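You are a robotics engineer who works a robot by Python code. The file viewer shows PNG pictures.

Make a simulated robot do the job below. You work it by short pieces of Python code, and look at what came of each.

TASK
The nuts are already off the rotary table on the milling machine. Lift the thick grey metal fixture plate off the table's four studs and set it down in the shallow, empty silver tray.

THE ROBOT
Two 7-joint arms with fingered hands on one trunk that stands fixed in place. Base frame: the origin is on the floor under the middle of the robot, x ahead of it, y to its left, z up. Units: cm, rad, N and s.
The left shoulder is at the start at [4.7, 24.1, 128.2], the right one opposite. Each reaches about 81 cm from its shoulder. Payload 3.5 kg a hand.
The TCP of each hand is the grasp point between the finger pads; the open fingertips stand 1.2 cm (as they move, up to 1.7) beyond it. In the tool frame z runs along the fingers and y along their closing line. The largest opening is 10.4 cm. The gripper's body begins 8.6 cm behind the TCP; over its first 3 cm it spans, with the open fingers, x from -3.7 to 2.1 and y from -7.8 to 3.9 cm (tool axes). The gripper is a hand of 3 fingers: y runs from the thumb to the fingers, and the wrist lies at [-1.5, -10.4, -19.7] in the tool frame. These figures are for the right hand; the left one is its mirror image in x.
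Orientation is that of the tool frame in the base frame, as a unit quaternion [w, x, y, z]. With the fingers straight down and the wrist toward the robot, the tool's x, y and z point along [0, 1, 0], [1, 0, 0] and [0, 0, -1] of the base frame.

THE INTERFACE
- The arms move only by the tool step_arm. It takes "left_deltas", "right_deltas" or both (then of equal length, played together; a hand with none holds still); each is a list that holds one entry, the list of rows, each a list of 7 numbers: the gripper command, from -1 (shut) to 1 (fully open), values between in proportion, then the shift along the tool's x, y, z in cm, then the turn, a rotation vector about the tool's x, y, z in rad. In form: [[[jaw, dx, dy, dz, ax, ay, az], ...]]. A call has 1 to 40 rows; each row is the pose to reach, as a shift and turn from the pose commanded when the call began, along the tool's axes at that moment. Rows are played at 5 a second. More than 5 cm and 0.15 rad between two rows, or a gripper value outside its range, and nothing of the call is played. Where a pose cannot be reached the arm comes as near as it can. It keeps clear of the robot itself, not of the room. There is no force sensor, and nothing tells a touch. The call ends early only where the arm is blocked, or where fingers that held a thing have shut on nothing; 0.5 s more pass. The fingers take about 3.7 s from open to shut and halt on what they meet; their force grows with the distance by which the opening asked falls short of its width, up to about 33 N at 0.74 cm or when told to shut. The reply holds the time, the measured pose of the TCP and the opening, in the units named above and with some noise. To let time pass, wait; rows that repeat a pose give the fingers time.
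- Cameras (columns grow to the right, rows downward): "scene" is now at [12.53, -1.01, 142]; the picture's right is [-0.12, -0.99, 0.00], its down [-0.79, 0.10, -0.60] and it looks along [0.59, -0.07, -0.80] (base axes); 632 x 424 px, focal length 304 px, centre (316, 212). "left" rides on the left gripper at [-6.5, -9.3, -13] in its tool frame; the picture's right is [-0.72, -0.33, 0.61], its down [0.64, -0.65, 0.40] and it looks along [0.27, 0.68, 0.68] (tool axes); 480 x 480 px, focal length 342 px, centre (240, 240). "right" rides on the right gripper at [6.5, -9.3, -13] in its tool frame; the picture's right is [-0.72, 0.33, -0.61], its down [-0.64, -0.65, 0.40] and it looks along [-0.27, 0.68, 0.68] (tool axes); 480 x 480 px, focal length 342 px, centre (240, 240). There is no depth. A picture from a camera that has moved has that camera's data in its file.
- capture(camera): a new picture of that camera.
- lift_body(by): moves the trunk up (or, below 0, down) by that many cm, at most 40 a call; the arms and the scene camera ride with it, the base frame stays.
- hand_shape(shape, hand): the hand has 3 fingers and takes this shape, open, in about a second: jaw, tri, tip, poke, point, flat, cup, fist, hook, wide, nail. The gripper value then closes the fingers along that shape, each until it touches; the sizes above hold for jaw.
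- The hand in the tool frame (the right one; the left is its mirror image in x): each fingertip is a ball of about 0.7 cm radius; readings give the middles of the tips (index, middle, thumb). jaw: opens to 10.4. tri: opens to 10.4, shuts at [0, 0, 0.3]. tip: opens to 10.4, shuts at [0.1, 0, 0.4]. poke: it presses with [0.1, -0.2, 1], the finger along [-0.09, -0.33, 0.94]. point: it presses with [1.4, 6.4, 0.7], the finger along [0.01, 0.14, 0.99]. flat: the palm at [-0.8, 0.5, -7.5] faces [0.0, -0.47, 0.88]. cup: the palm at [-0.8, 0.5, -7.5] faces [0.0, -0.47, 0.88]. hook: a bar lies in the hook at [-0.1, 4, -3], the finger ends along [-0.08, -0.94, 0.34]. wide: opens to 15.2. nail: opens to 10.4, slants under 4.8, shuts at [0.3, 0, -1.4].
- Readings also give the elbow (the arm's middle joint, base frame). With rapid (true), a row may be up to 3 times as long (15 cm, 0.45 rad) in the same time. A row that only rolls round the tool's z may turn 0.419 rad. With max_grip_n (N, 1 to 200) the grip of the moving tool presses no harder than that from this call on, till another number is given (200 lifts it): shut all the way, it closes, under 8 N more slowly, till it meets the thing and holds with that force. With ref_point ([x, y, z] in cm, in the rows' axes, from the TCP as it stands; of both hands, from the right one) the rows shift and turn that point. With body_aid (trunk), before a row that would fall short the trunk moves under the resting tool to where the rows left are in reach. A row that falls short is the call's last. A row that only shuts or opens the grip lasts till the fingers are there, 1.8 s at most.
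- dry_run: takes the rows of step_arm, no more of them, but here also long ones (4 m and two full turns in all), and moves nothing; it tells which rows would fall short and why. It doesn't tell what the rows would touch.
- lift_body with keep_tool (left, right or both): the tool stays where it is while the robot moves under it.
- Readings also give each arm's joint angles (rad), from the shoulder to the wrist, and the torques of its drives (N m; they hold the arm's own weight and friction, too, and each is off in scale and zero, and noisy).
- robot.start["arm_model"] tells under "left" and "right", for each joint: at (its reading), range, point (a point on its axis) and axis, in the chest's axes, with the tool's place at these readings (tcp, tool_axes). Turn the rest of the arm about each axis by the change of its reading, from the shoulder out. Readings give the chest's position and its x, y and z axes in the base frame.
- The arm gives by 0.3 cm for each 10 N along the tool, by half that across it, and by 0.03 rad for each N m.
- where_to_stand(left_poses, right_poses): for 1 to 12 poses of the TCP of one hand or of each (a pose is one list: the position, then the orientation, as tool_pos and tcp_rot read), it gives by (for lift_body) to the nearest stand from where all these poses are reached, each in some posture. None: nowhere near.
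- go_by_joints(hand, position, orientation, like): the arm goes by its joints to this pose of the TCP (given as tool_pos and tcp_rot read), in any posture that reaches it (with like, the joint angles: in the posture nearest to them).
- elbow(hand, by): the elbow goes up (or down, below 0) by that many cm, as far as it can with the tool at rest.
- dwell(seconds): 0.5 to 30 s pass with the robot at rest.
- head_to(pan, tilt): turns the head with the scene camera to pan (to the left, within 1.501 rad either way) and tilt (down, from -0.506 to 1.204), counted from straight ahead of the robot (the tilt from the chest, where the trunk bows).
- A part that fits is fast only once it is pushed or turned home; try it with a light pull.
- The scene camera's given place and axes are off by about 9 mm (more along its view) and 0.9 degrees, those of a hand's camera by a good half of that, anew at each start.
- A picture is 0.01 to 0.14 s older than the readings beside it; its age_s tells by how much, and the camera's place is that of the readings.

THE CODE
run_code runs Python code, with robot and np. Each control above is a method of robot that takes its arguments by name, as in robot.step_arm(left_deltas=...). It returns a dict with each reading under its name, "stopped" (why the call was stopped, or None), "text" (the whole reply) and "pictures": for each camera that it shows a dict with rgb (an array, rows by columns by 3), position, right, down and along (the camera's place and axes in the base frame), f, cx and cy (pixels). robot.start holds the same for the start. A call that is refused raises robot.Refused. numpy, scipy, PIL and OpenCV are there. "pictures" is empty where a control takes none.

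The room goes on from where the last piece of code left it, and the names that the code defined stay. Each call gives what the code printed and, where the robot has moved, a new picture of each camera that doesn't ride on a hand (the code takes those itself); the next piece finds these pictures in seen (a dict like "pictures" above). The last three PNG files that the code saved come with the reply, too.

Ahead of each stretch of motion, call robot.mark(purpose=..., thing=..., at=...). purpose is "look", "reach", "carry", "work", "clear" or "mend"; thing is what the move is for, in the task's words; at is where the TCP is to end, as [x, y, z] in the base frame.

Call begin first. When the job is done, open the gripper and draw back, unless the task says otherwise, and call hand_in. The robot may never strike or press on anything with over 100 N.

Request:
begin()

```text
The code runs in /workdir/runs/start0.
time: 0.0
left_tool_pos: [46.53, 8.48, 129.41]
left_tcp_rot: [-0.001, 0.707, 0.707, 0.0]
left_opening: 10.36
left_shape: jaw
left_fingertips: [[-0.64, 5.76, 0.32], [1.08, 5.87, 0.43], [-0.03, -5.88, 0.18]]
left_joint angles: [1.773, 0.377, -0.99, 1.812, 1.152, -2.011, 1.199]
left_joint torques: [11.93, 0.29, 4.66, -1.12, -0.51, 0.34, 0.11]
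left_elbow: [33.04, 32.78, 133.6]
right_tool_pos: [39.7, -25.62, 123.48]
right_tcp_rot: [0.0, 0.706, 0.708, 0.0]
right_opening: 10.34
right_shape: jaw
right_fingertips: [[0.6, 5.88, 0.33], [-1.12, 5.9, 0.43], [-0.02, -5.92, 0.22]]
right_joint angles: [-0.024, 2.285, 0.45, 2.3, 1.712, -0.932, 1.1]
right_joint torques: [7.08, 5.7, 3.61, -3.49, -0.25, 0.37, 0.07]
right_elbow: [9.36, -45.96, 148.2]
trunk travel left (down, up): [-37.7, 37.7]
chest position: [2.72, -0.02, 128.42]
chest axes: [[0.9973, 0.0, -0.0739], [0.0, 1.0, 0.0], [0.0739, 0.0, 0.9973]]
head pan, tilt: [-0.124, 0.929]
at 0 s; pictures: scene
```

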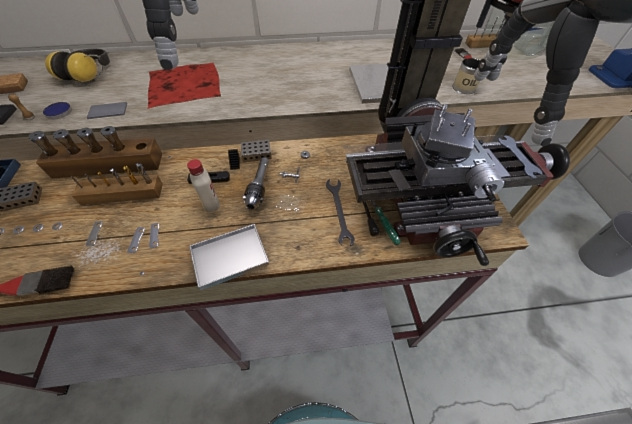

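```python
from PIL import Image
import json
print(robot.start.keys())
print(robot.start['arm_model'])
p=robot.start['pictures']['scene']
print({k:v for k,v in p.items() if k!='rgb'})
def crop(p,box,s,name):
    im=Image.fromarray(p['rgb']).crop(box); im=im.resize((int(im.width*s),int(im.height*s)),Image.LANCZOS); im.save(name)
crop(p,(380,70,540,220),6,'a.png')
r=robot.capture(camera='right'); pr=r['pictures']['right']; Image.fromarray(pr['rgb']).resize((960,960),Image.LANCZOS).save('b.png')
r=robot.capture(camera='left'); pl=r['pictures']['left']; Image.fromarray(pl['rgb']).resize((960,960),Image.LANCZOS).save('c.png')
print(r['text'])
```

```text
dict_keys(['stopped', 'text', 'time', 'left_tool_pos', 'left_tcp_rot', 'left_opening', 'left_shape', 'left_fingertips', 'left_joint angles', 'left_joint torques', 'left_elbow', 'right_tool_pos', 'right_tcp_rot', 'right_opening', 'right_shape', 'right_fingertips', 'right_joint angles', 'right_joint torques', 'right_elbow', 'trunk travel left (down, up)', 'chest position', 'chest axes', 'head pan, tilt', 'pictures', 'arm_model'])
{'left': {'at': [1.77308, 0.37664, -0.99047, 1.81165, 1.15122, -2.0101, 1.19904], 'range': [[-1.15192, 2.96706], [-0.40143, 2.56563], [-2.56563, 2.56563], [0.03491, 2.51327], [-2.86234, 2.86234], [-2.00713, 2.00713], [-3.00197, 3.00197]], 'point': [[2.0, 17.35, 0.0], [2.0, 24.05, 0.0], [10.24, 27.38, 1.69], [30.02, 32.91, 7.36], [32.41, 25.9, 13.07], [31.81, 9.94, 23.24], [35.44, 9.94, 19.1]], 'axis': [[0.0, -1.0, 0.0], [-0.2009, 0.0, 0.9796], [-0.9109, -0.3679, -0.1869], [0.3656, -0.5099, -0.7787], [0.0316, 0.8429, -0.5371], [-0.7006, -0.3645, -0.6134], [-0.6586, -0.0003, 0.7525]], 'slides': [False, False, False, False, False, False, False], 'tcp': [43.67, 8.43, 4.33], 'tool_axes': [[-0.0013, 1.0, -0.0007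], [0.9973, 0.0013, 0.0731], [0.0731, -0.0006, -0.9973]]}, 'right': {'at': [-0.02513, 2.28411, 0.4496, 2.30104, 1.71269, -0.93183, 1.10008], 'range': [[-1.15192, 2.96706], [-0.40143, 2.56563], [-2.56563, 2.56563], [0.03491, 2.51327], [-2.86234, 2.86234], [-2.00713, 2.00713], [-3.00197, 3.00197]], 'point': [[2.0, -17.35, 0.0], [2.0, -24.05, 0.0], [2.15, -30.89, 5.92], [5.1, -46.04, 20.61], [12.81, -40.73, 20.74], [25.42, -27.17, 16.79], [29.04, -27.16, 12.66]], 'axis': [[0.0, -1.0, 0.0], [-0.9997, 0.0, 0.025], [0.0164, -0.7562, 0.6542], [-0.4175, 0.5893, 0.6917], [0.6659, 0.7163, -0.2084], [0.6711, -0.4531, 0.5868], [0.6587, 0.0013, -0.7524]], 'slides': [False, False, False, False, False, False, False], 'tcp': [37.28, -25.63, -2.11], 'tool_axes': [[-0.0011, 1.0, 0.0007], [0.9973, 0.0011, 0.0733], [0.0733, 0.0008, -0.9973]]}}
{'position': array([ 12.53,  -1.01, 142.  ]), 'right': array([-0.1244, -0.9922,  0.    ]), 'down': array([-0.7944,  0.0996, -0.5992]), 'along': array([ 0.5946, -0.0745, -0.8006]), 'f': 303.9, 'cx': 316.0, 'cy': 212.0, 'age_s': 0.047}
taken
at 0 s; pictures: a.png, b.png, c.png
```

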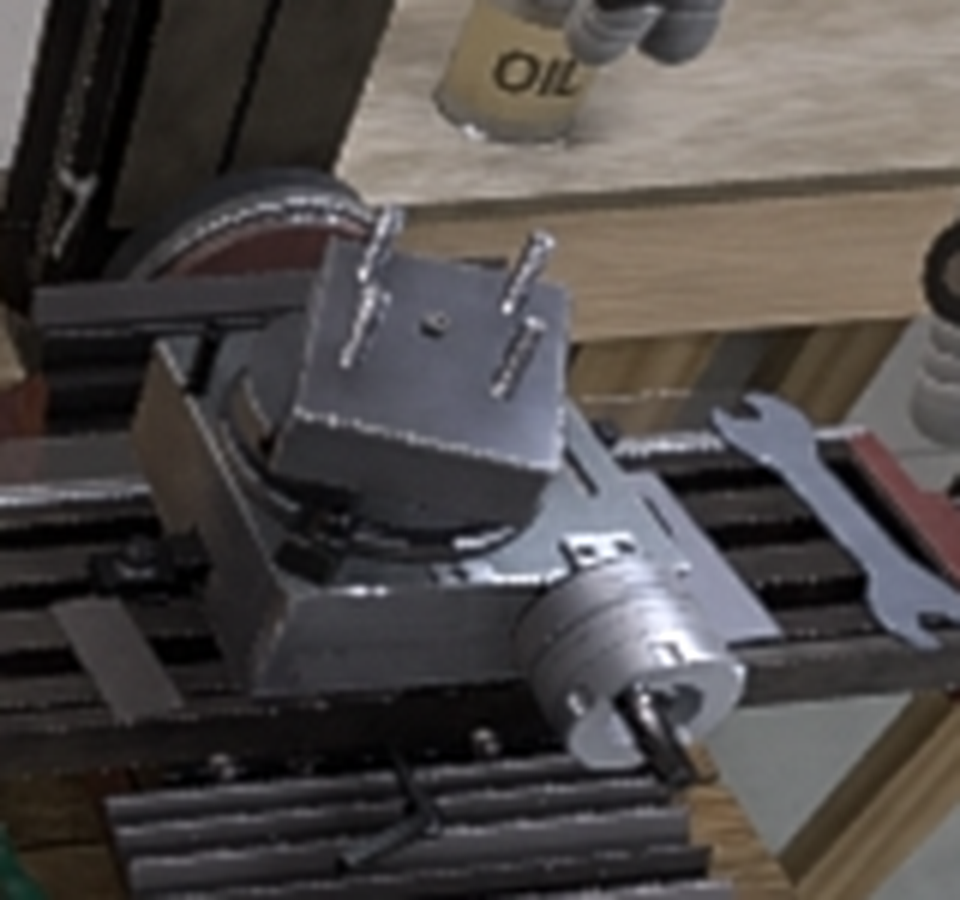

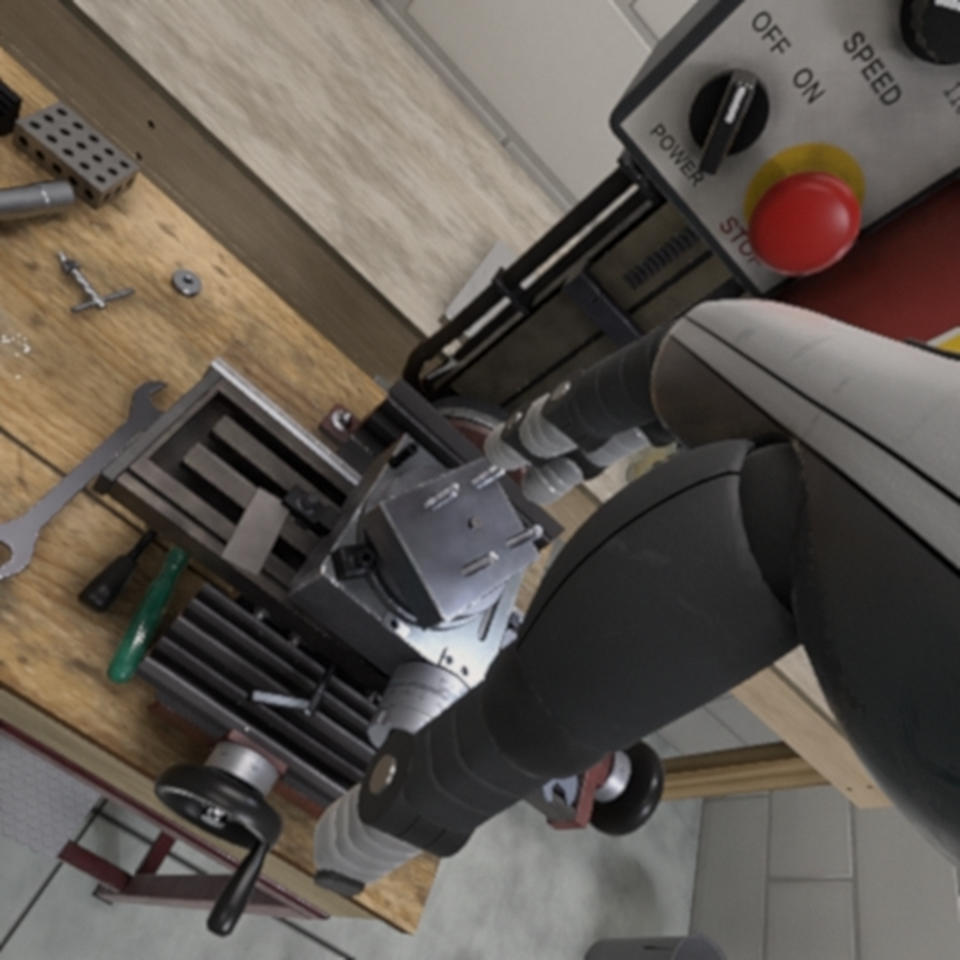

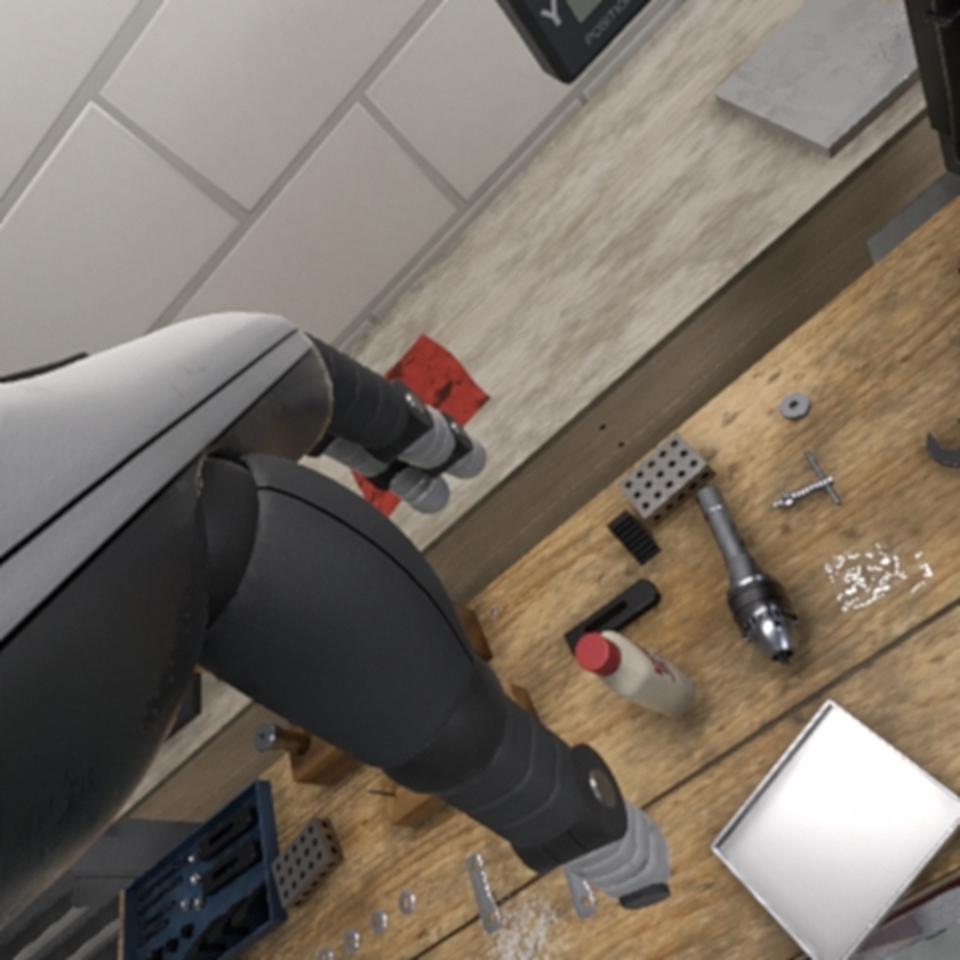

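```python
from PIL import ImageDraw
def avg(cam,n=6):
    ps=[robot.capture(camera=cam)['pictures'][cam] for _ in range(n)]
    p=dict(ps[-1]); p['rgb']=np.mean([q['rgb'].astype(float) for q in ps],0).astype(np.uint8)
    for k in ['position','right','down','along']: p[k]=np.mean([q[k] for q in ps],0)
    return p
def crop(p,box,s,name,step=10,gam=1.0,pts=None):
    a=(255*(p['rgb']/255.)**gam).astype(np.uint8)
    im=Image.fromarray(a).crop(box); im=im.resize((int(im.width*s),int(im.height*s)),Image.BICUBIC)
    d=ImageDraw.Draw(im)
    if step:
        for x in range((box[0]//step+1)*step,box[2],step):
            X=(x-box[0])*s; d.line([(X,0),(X,8)],fill='yellow'); d.text((X+2,8),str(x),fill='yellow')
        for y in range((box[1]//step+1)*step,box[3],step):
            Y=(y-box[1])*s; d.line([(0,Y),(8,Y)],fill='yellow'); d.text((10,Y-4),str(y),fill='yellow')
    if pts is not None:
        for u in pts:
            X=(u[0]-box[0])*s;Y=(u[1]-box[1])*s; d.ellipse([X-3,Y-3,X+3,Y+3],outline='red')
    im.save(name)
S0=avg('scene'); R0=avg('right'); L0=avg('left')
for q in (S0,R0,L0): print({k:v for k,v in q.items() if k!='rgb'})
crop(S0,(405,90,495,180),11,'a.png',gam=.8)
crop(R0,(165,215,285,335),8,'b.png',gam=.8)
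crop(S0,(0,0,632,424),2,'c.png',step=50)
```

```text
{'position': array([ 12.53,  -1.01, 142.  ]), 'right': array([-0.1244, -0.9922,  0.    ]), 'down': array([-0.7944,  0.0996, -0.5992]), 'along': array([ 0.5946, -0.0745, -0.8006]), 'f': 303.9, 'cx': 316.0, 'cy': 212.0, 'age_s': 0.047}
{'position': array([ 30.33, -19.31, 136.47]), 'right': array([ 0.3273, -0.7183,  0.614 ]), 'down': array([-0.652 , -0.6419, -0.4035]), 'along': array([ 0.684 , -0.2682, -0.6784]), 'f': 341.8, 'cx': 240.0, 'cy': 240.0, 'age_s': 0.047}
{'position': array([ 37.25,   1.9 , 142.37]), 'right': array([-0.3263, -0.7197, -0.6128]), 'down': array([-0.6534,  0.6402, -0.4039]), 'along': array([ 0.683 ,  0.2687, -0.6792]), 'f': 341.8, 'cx': 240.0, 'cy': 240.0, 'age_s': 0.021}
at 0 s; pictures: a.png, b.png, c.png
```

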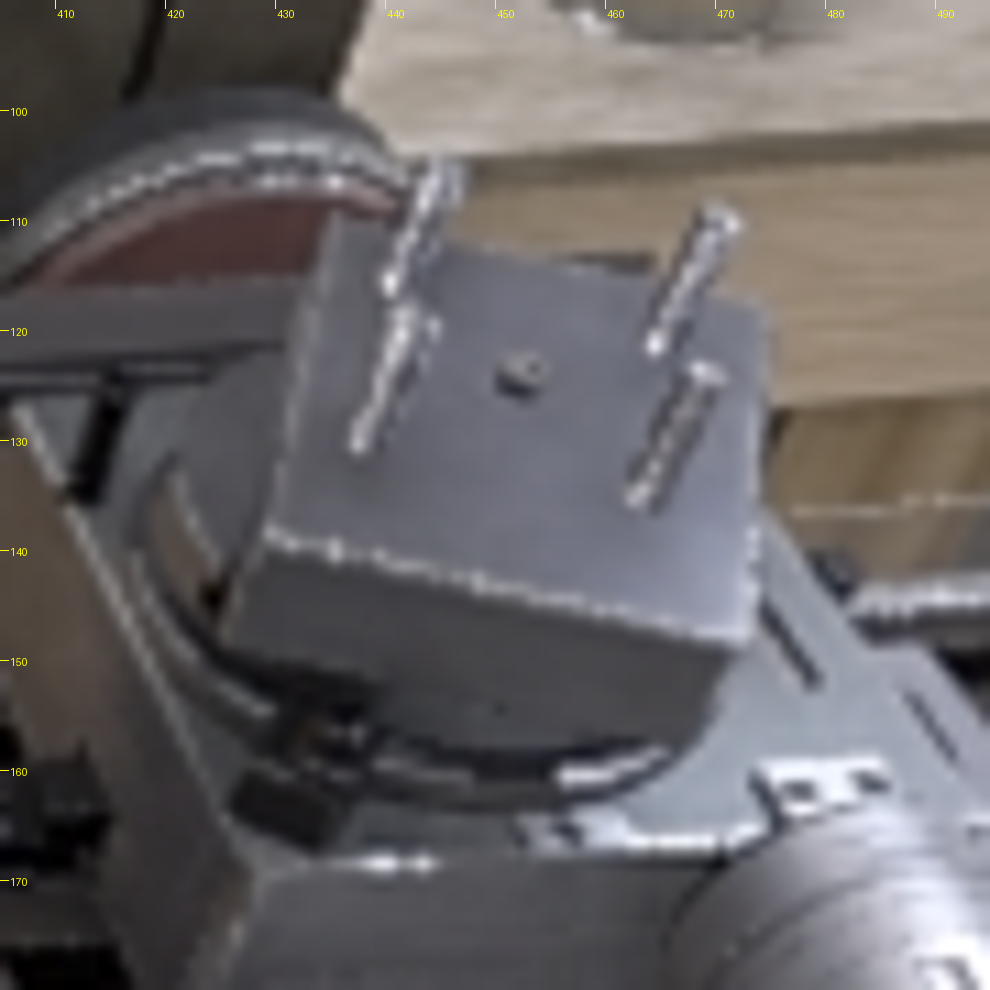

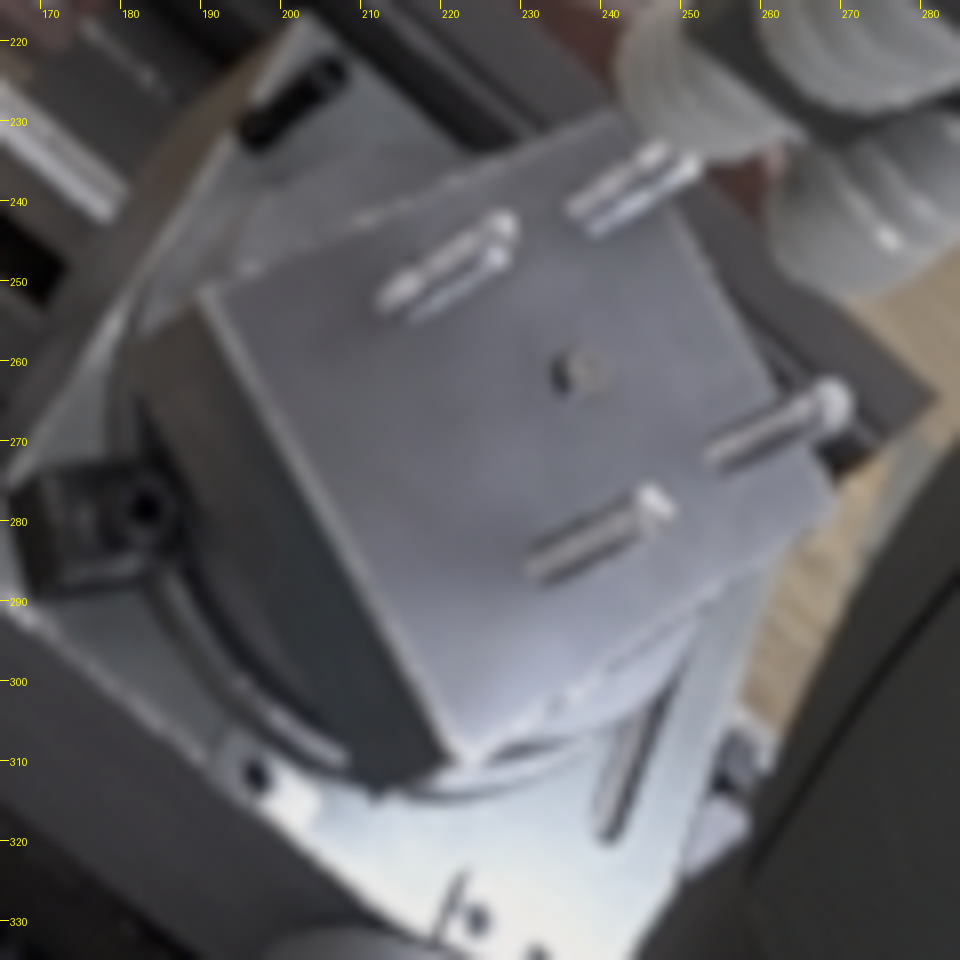

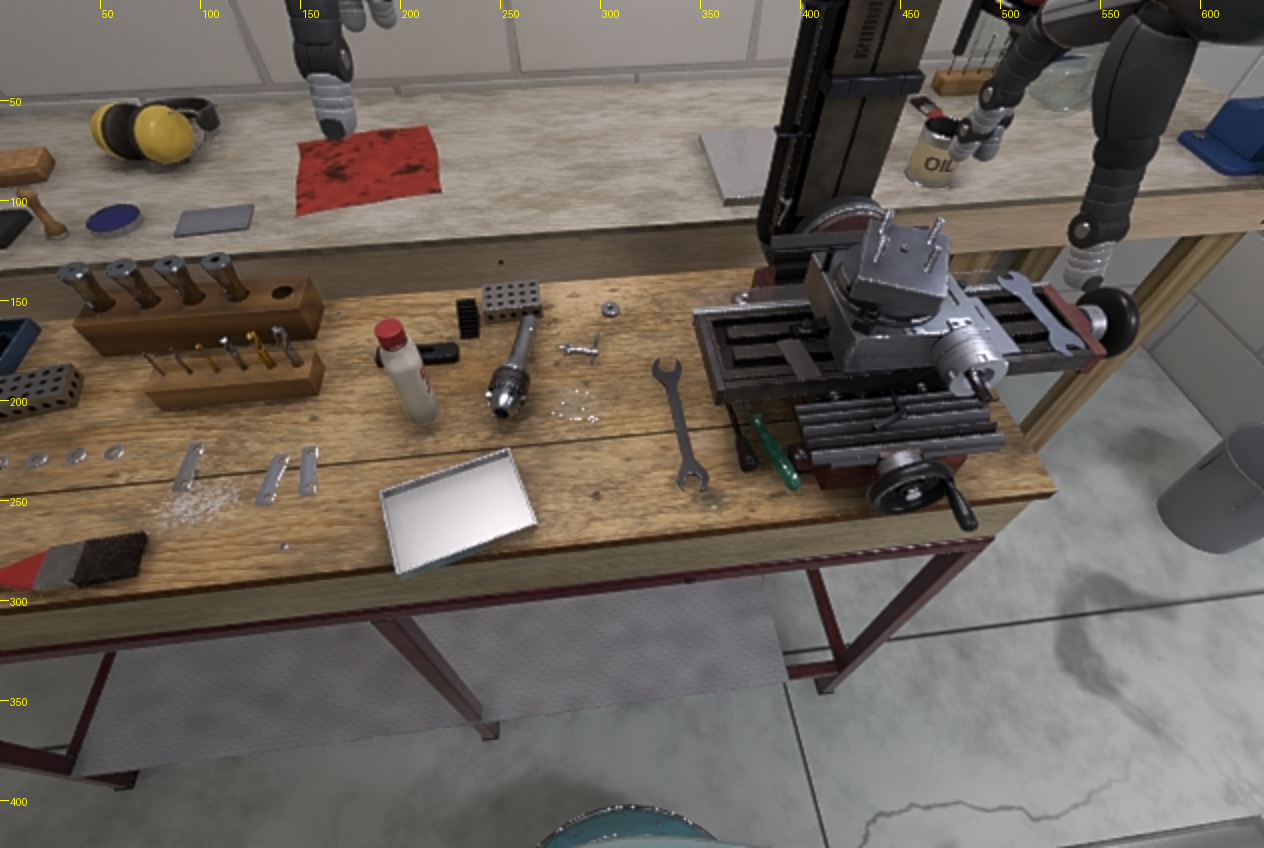

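```python
np.set_printoptions(precision=2,suppress=True)
def ray(p,u):
    d=p['along']+p['right']*(u[0]-p['cx'])/p['f']+p['down']*(u[1]-p['cy'])/p['f']
    return np.array(p['position'],float),d/np.linalg.norm(d)
def tri(*obs):
    A=np.zeros((3,3));b=np.zeros(3)
    for p,u in obs:
        o,d=ray(p,u);M=np.eye(3)-np.outer(d,d);A+=M;b+=M@o
    X=np.linalg.solve(A,b)
    return X,[round(float(np.linalg.norm(np.cross(X-ray(p,u)[0],ray(p,u)[1]))),2) for p,u in obs]
def onz(p,u,z):
    o,d=ray(p,u);return o+d*(z-o[2])/d[2]
def proj(p,X):
    v=np.array(X,float)-p['position'];z=v@p['along']
    return np.stack([p['cx']+p['f']*(v@p['right'])/z,p['cy']+p['f']*(v@p['down'])/z],-1)
P={'NL':((429.3,138.3),(190.5,251.5)),'NR':((473,148.3),(223,310)),'FR':((475,118),(270,277)),'FL':((435.5,109.5),(241.5,229)),
'hole':((452.3,124),(237,261.5)),'tFL':((445.5,105.5),(249.5,234.5)),'tFR':((470.5,109.5),(269,265)),'tNL':((443,119),(228,244.5)),'tNR':((469,123.5),(247,278)),
'bFL':((440.5,116.5),(238,242.5)),'bFR':((465,121.5),(254,272.5)),'bNL':((438,131),(214,253.5)),'bNR':((463.3,135.5),(232,286.5)),'NLb':((425,148.5),(181,258.5))}
for k,(a,b) in P.items(): print(k,*tri((S0,a),(R0,b)))
print('washer',tri((S0,(305.3,155)),(R0,(93,141.5))),tri((S0,(305.3,155)),(L0,(397.5,203))),tri((R0,(93,141.5)),(L0,(397.5,203))))
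print('tray FR',tri((S0,(255,225)),(L0,(415.5,351))),'FL',tri((S0,(190,245.5)),(L0,(356,424.5))))
print('cap',tri((S0,(194.5,164.5)),(L0,(296.5,327))))
```

```text
NL [ 53.97 -26.78 105.83] [0.44, 0.44]
NR [ 50.96 -33.91 105.25] [0.49, 0.49]
FR [ 59.63 -38.23 105.24] [0.63, 0.63]
FL [ 62.07 -30.92 106.09] [0.5, 0.5]
hole [ 57.38 -32.5  105.91] [0.48, 0.48]
tFL [ 59.92 -31.34 108.36] [0.47, 0.47]
tFR [ 58.58 -35.77 108.  ] [0.49, 0.49]
tNL [ 56.56 -29.64 107.96] [0.51, 0.51]
tNR [ 54.63 -33.71 107.94] [0.49, 0.49]
bFL [ 60.58 -31.64 105.36] [0.42, 0.42]
bFR [ 58.16 -35.48 105.61] [0.47, 0.47]
bNL [ 56.46 -29.54 105.29] [0.47, 0.47]
bNR [ 54.3  -33.55 105.44] [0.41, 0.41]
NLb [ 54.43 -26.95 102.99] [0.47, 0.47]
washer (array([74.92, -5.64, 85.3 ]), [0.56, 0.56]) (array([75.33, -6.18, 84.32]), [0.29, 0.29]) (array([73.2 , -6.01, 87.87]), [0.11, 0.11])
tray FR (array([52.52,  7.55, 85.61]), [0.24, 0.24]) FL (array([48.34, 20.96, 86.42]), [0.32, 0.32])
cap (array([60.65, 17.96, 97.7 ]), [0.23, 0.23])
at 0 s; pictures: none, as the robot has not moved
```

```python
robot.mark(purpose='look',thing='milling machine head above the fixture plate',at=[39.7,-25.6,123.5])
r=robot.head_to(pan=-0.45,tilt=0.5)
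print(r['text'])
S1=avg('scene'); print({k:v for k,v in S1.items() if k!='rgb'})
crop(S1,(0,0,632,424),2,'c.png',step=50,gam=.8)
```

```text
time: 1.3
left_tool_pos: [46.52, 8.48, 129.41]
left_tcp_rot: [-0.001, 0.707, 0.707, 0.0]
left_opening: 10.36
left_shape: jaw
left_fingertips: [[-0.64, 5.76, 0.32], [1.08, 5.87, 0.43], [-0.03, -5.88, 0.18]]
left_joint angles: [1.773, 0.377, -0.99, 1.812, 1.152, -2.011, 1.199]
left_joint torques: [11.63, 0.21, 4.79, -1.09, -0.53, 0.34, 0.08]
left_elbow: [33.04, 32.78, 133.6]
right_tool_pos: [39.7, -25.63, 123.48]
right_tcp_rot: [0.0, 0.706, 0.708, 0.0]
right_opening: 10.34
right_shape: jaw
right_fingertips: [[0.6, 5.88, 0.33], [-1.12, 5.9, 0.43], [-0.02, -5.92, 0.22]]
right_joint angles: [-0.024, 2.285, 0.45, 2.3, 1.712, -0.932, 1.1]
right_joint torques: [6.93, 5.7, 3.57, -3.38, -0.26, 0.37, 0.04]
right_elbow: [9.36, -45.96, 148.2]
trunk travel left (down, up): [-37.7, 37.7]
chest position: [2.72, -0.02, 128.42]
chest axes: [[0.9973, 0.0, -0.0739], [0.0, 1.0, 0.0], [0.0739, 0.0, 0.9973]]
head pan, tilt: [-0.45, 0.499]
{'position': array([ 13.63,  -4.45, 146.  ]), 'right': array([-0.44, -0.9 ,  0.  ]), 'down': array([-0.43,  0.21, -0.88]), 'along': array([ 0.79, -0.38, -0.48]), 'f': 303.9, 'cx': 316.0, 'cy': 212.0, 'age_s': 0.034}
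at 1 s; pictures: scene, c.png
```

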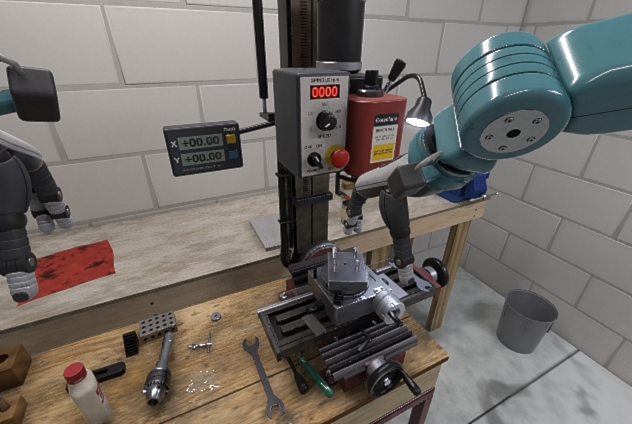

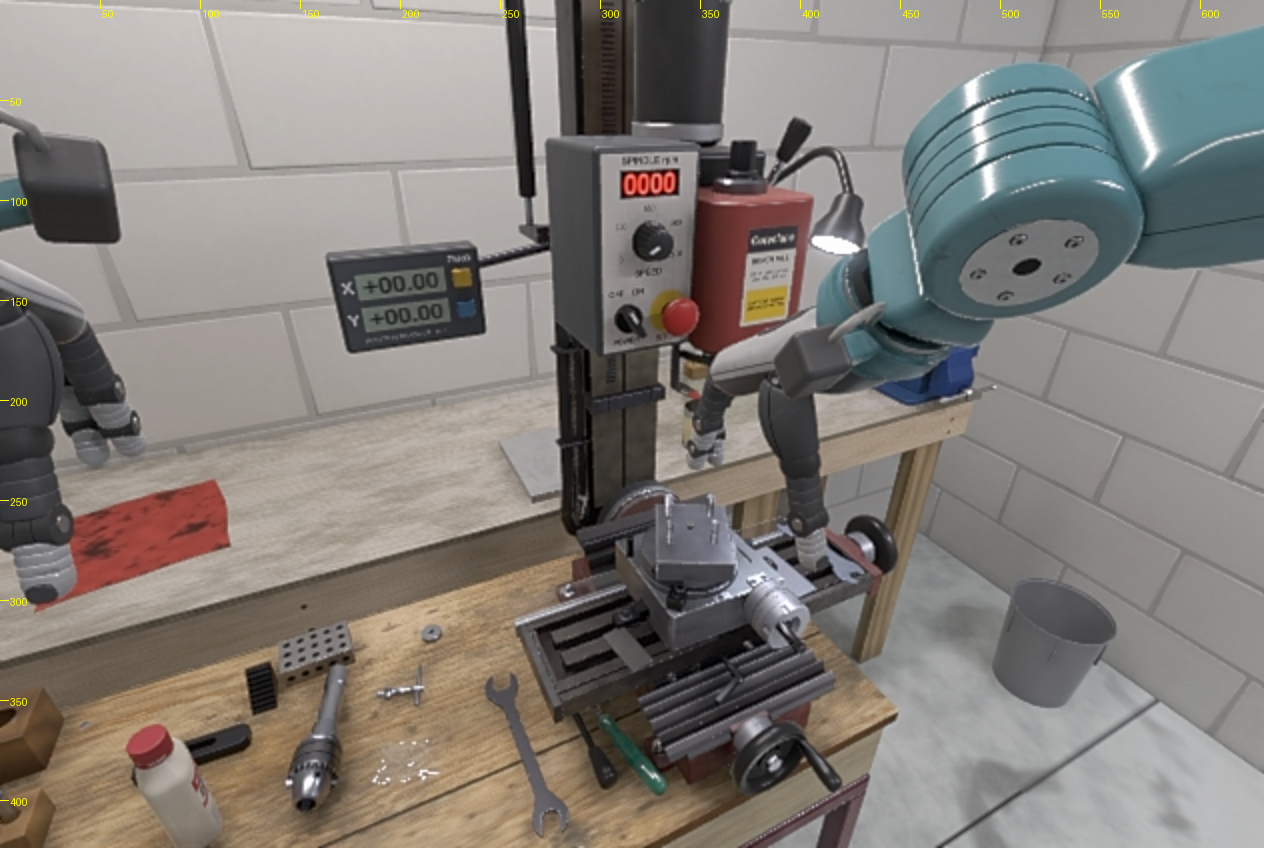

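```python
crop(S1,(260,50,460,250),5,'a.png',gam=.7)
crop(R0,(280,0,480,200),5,'b.png',gam=.7)
crop(S1,(300,235,400,325),11,'c.png',gam=.8)
```

```text
at 1 s; pictures: a.png, b.png, c.png
```

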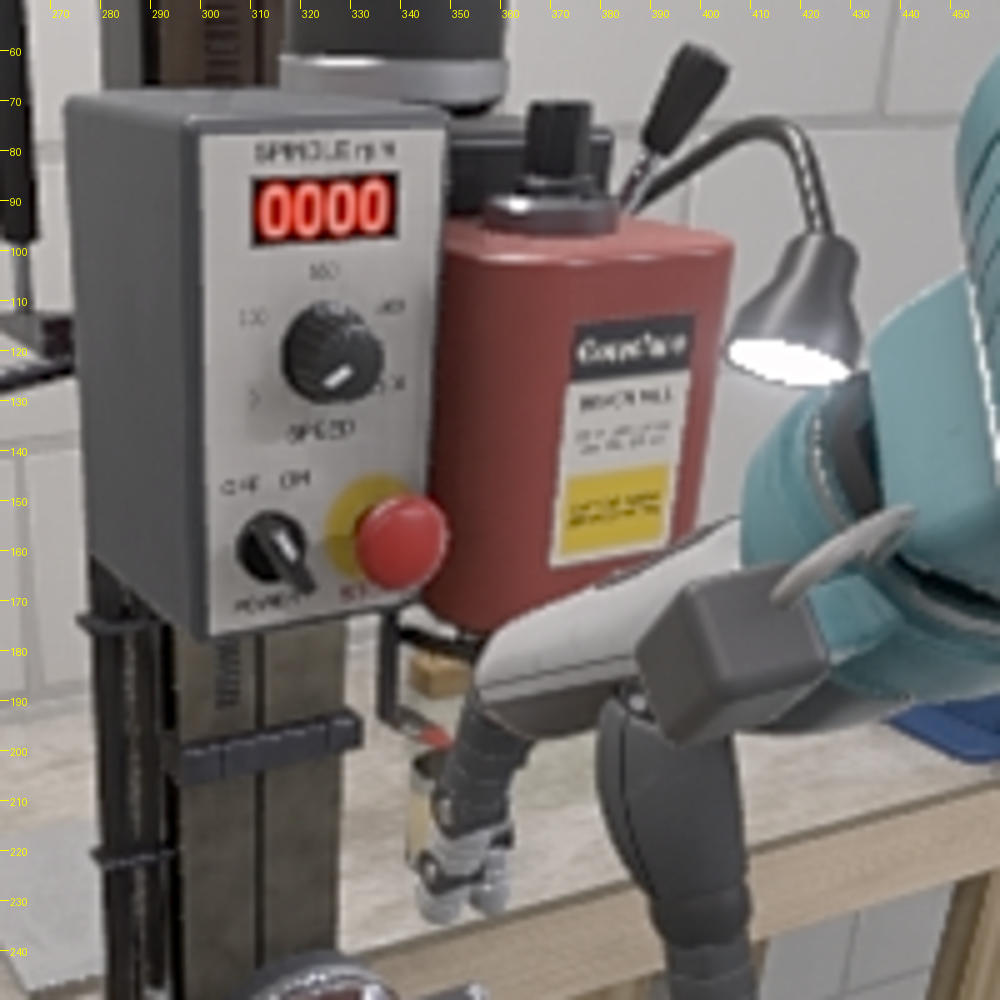

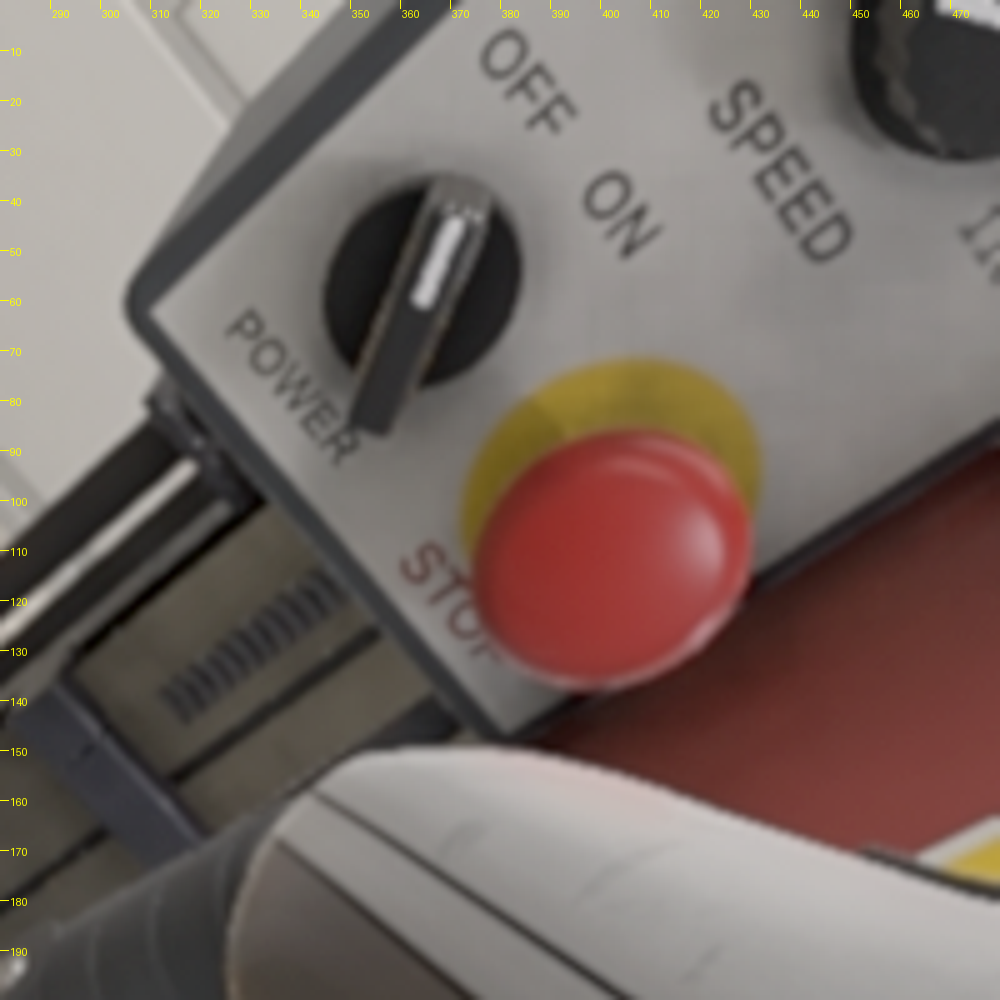

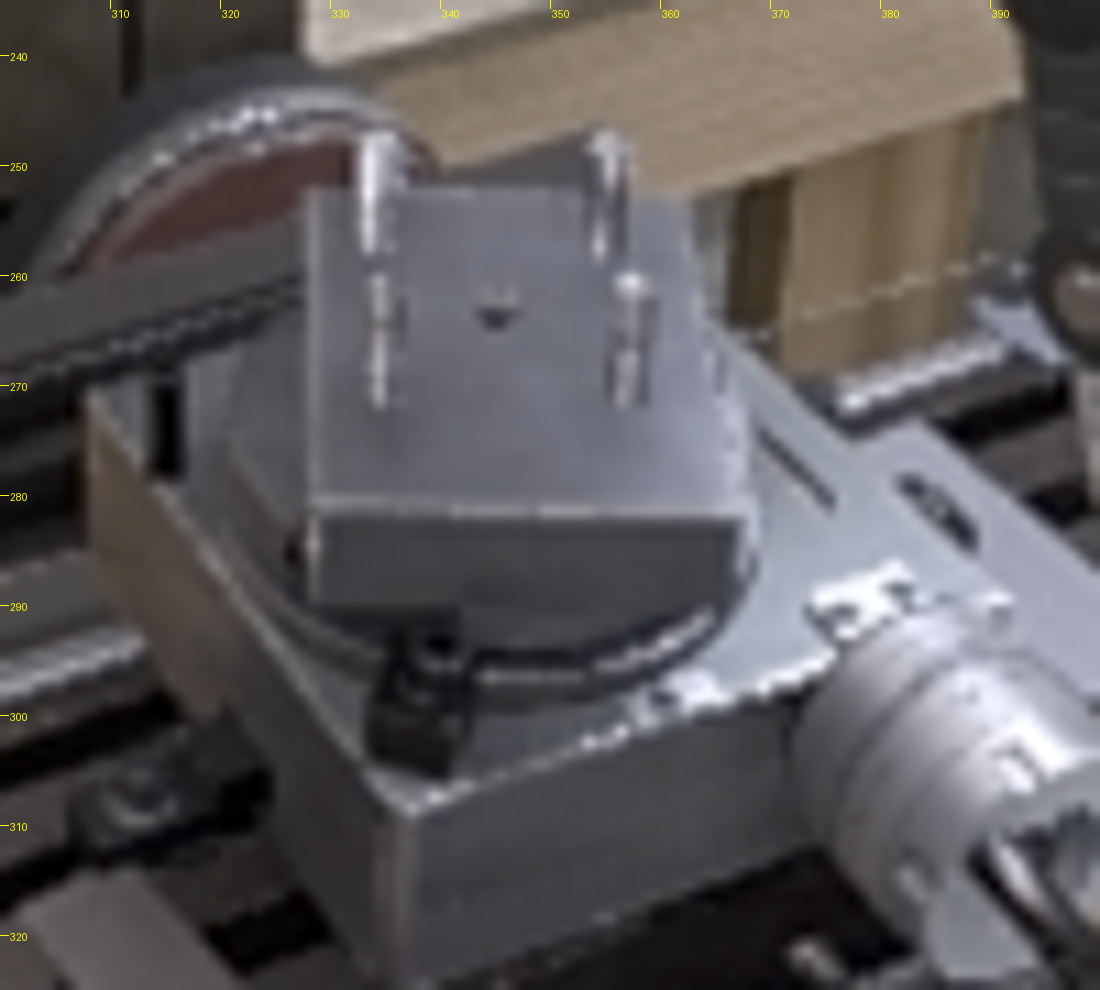

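```python
from scipy.spatial.transform import Rotation as Rot
def Rq(q): return Rot.from_quat([q[1],q[2],q[3],q[0]]).as_matrix()
def qR(R):
    q=Rot.from_matrix(R).as_quat(); return [q[3],q[0],q[1],q[2]]
print('box BL',tri((S1,(302,176.5)),(R0,(310,62))))
print('box BR',tri((S1,(344,170.5)),(R0,(381,146.5))))
print('stop',tri((S1,(341,158.5)),(R0,(402,113))))
print('label',tri((S1,(370,163)),(R0,(458,172))))
st=r
tips={}
for h in ['left','right']:
    R=Rq(st[h+'_tcp_rot']);t=np.array(st[h+'_tool_pos']); tips[h]=np.array(st[h+'_fingertips'])@R.T+t
    print(h,tips[h],proj(S0,tips[h]),proj(S1,tips[h]))
print(proj(R0,tips['right']),proj(L0,tips['left']))
crop(S1,(330,195,430,295),10,'a.png',gam=.8,pts=proj(S1,tips['right']))
crop(S0,(465,50,565,150),10,'b.png',gam=.8,pts=proj(S0,tips['right']))
crop(R0,(130,190,330,460),4,'c.png',gam=.8,pts=proj(R0,tips['right']))
```

```text
box BL (array([ 52.2 , -20.86, 129.36]), [0.24, 0.24])
box BR (array([ 50.41, -27.01, 129.9 ]), [0.27, 0.27])
stop (array([ 49.3 , -25.71, 132.18]), [0.16, 0.16])
label (array([ 41.86, -25.65, 133.96]), [0.41, 0.41])
left [[ 52.28   7.84 129.08]
 [ 52.39   9.56 128.97]
 [ 40.64   8.45 129.24]] [[190.8    2.63]
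 [175.21   4.13]
 [166.71  52.77]] [[ 66.35 218.59]
 [ 47.97 222.38]
 [ 25.45 283.46]]
right [[ 45.58 -25.01 123.15]
 [ 45.6  -26.73 123.05]
 [ 33.78 -25.67 123.26]] [[479.93  67.67]
 [493.02  67.46]
 [540.98 128.41]] [[347.78 225.66]
 [357.7  223.53]
 [405.88 271.5 ]]
[[254.8  225.25]
 [273.18 243.52]
 [176.61 427.9 ]] [[223.05 229.37]
 [204.33 246.73]
 [298.57 431.56]]
at 1 s; pictures: a.png, b.png, c.png
```

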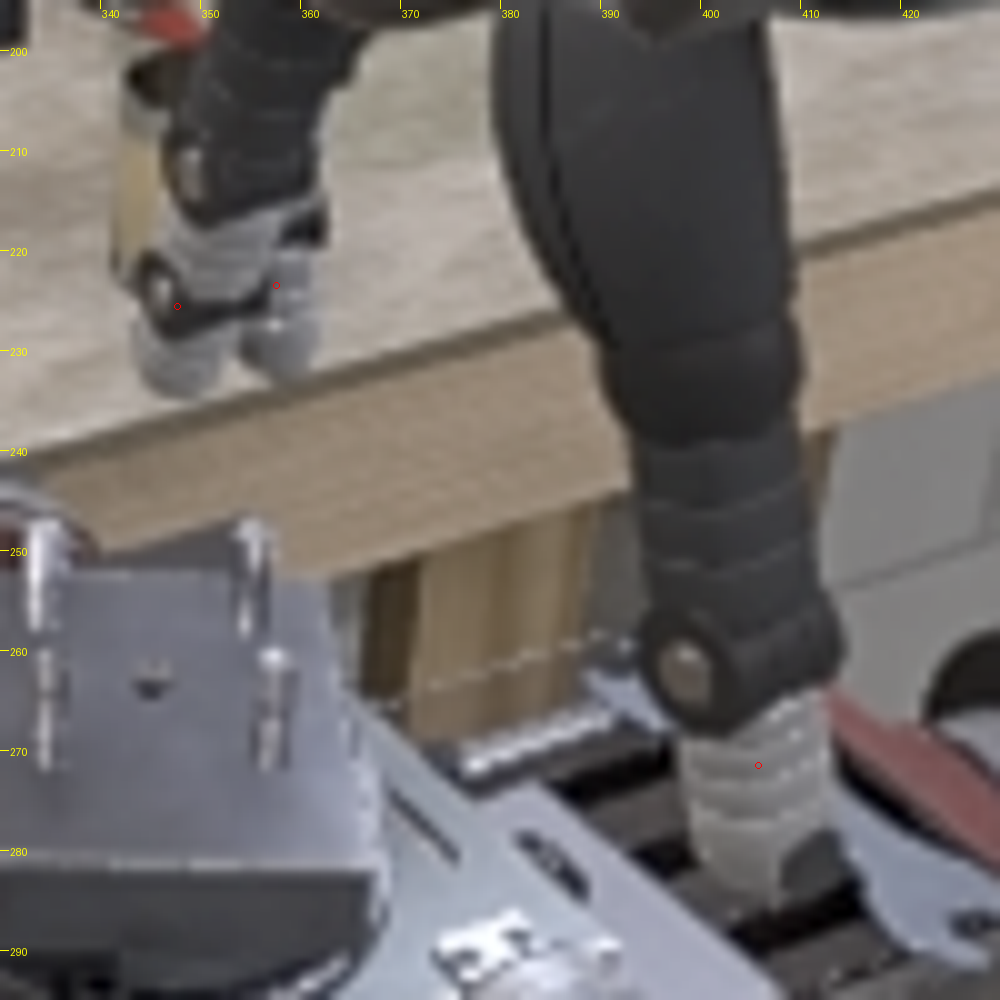

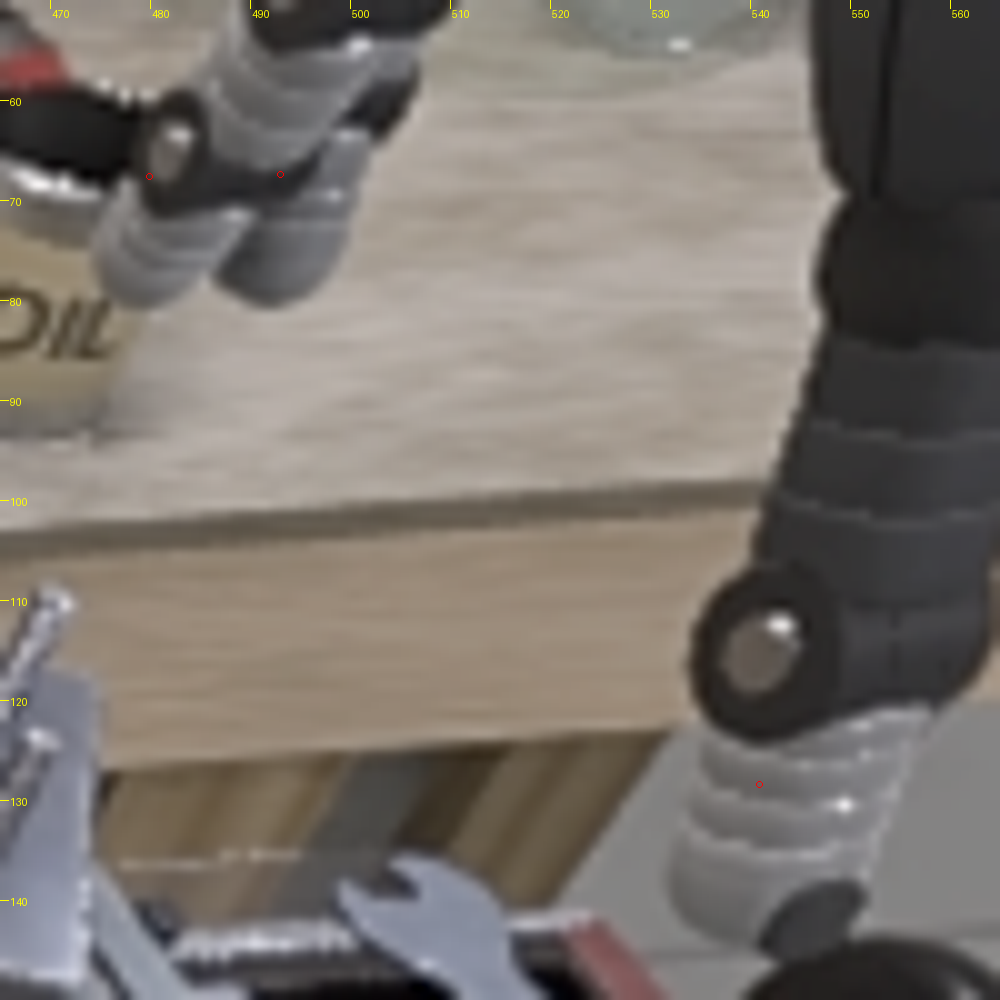

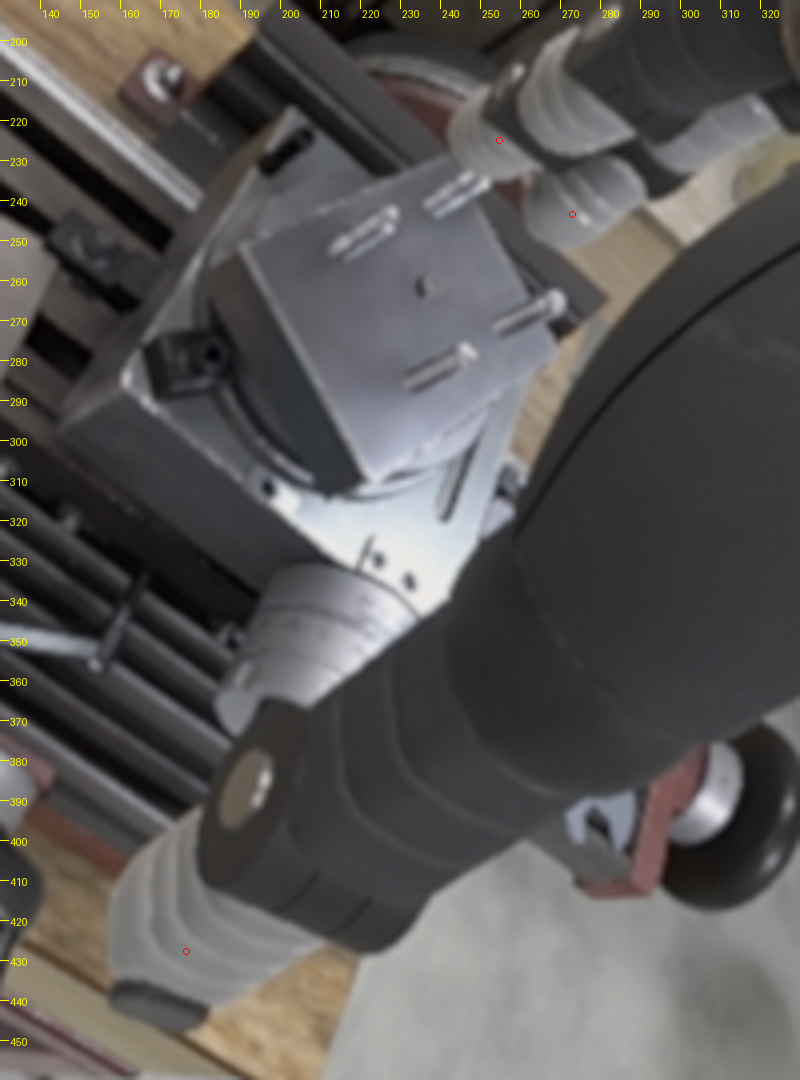

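```python
def multi(items,name,s=5,gam=.8,step=10):
    ims=[]
    for it in items:
        p,box=it[:2]; crop(p,box,s,'/tmp/t.jpg',gam=gam,step=step,pts=it[2] if len(it)>2 else None); ims.append(Image.open('/tmp/t.jpg').copy())
    W=sum(i.width for i in ims);H=max(i.height for i in ims);o=Image.new('RGB',(W,H));x=0
    for i in ims:o.paste(i,(x,0));x+=i.width
    o.save(name)
multi([(S1,(0,200,90,310),proj(S1,tips['left'])),(S0,(135,0,215,110),proj(S0,tips['left'])),(L0,(175,190,255,300),proj(L0,tips['left']))],'a.png',s=6)
multi([(S0,(220,125,320,225)),(S1,(115,300,230,415))],'b.png',s=7)
multi([(R0,(0,35,110,175)),(L0,(295,185,435,335))],'c.png',s=6)
```

```text
at 1 s; pictures: a.png, b.png, c.png
```

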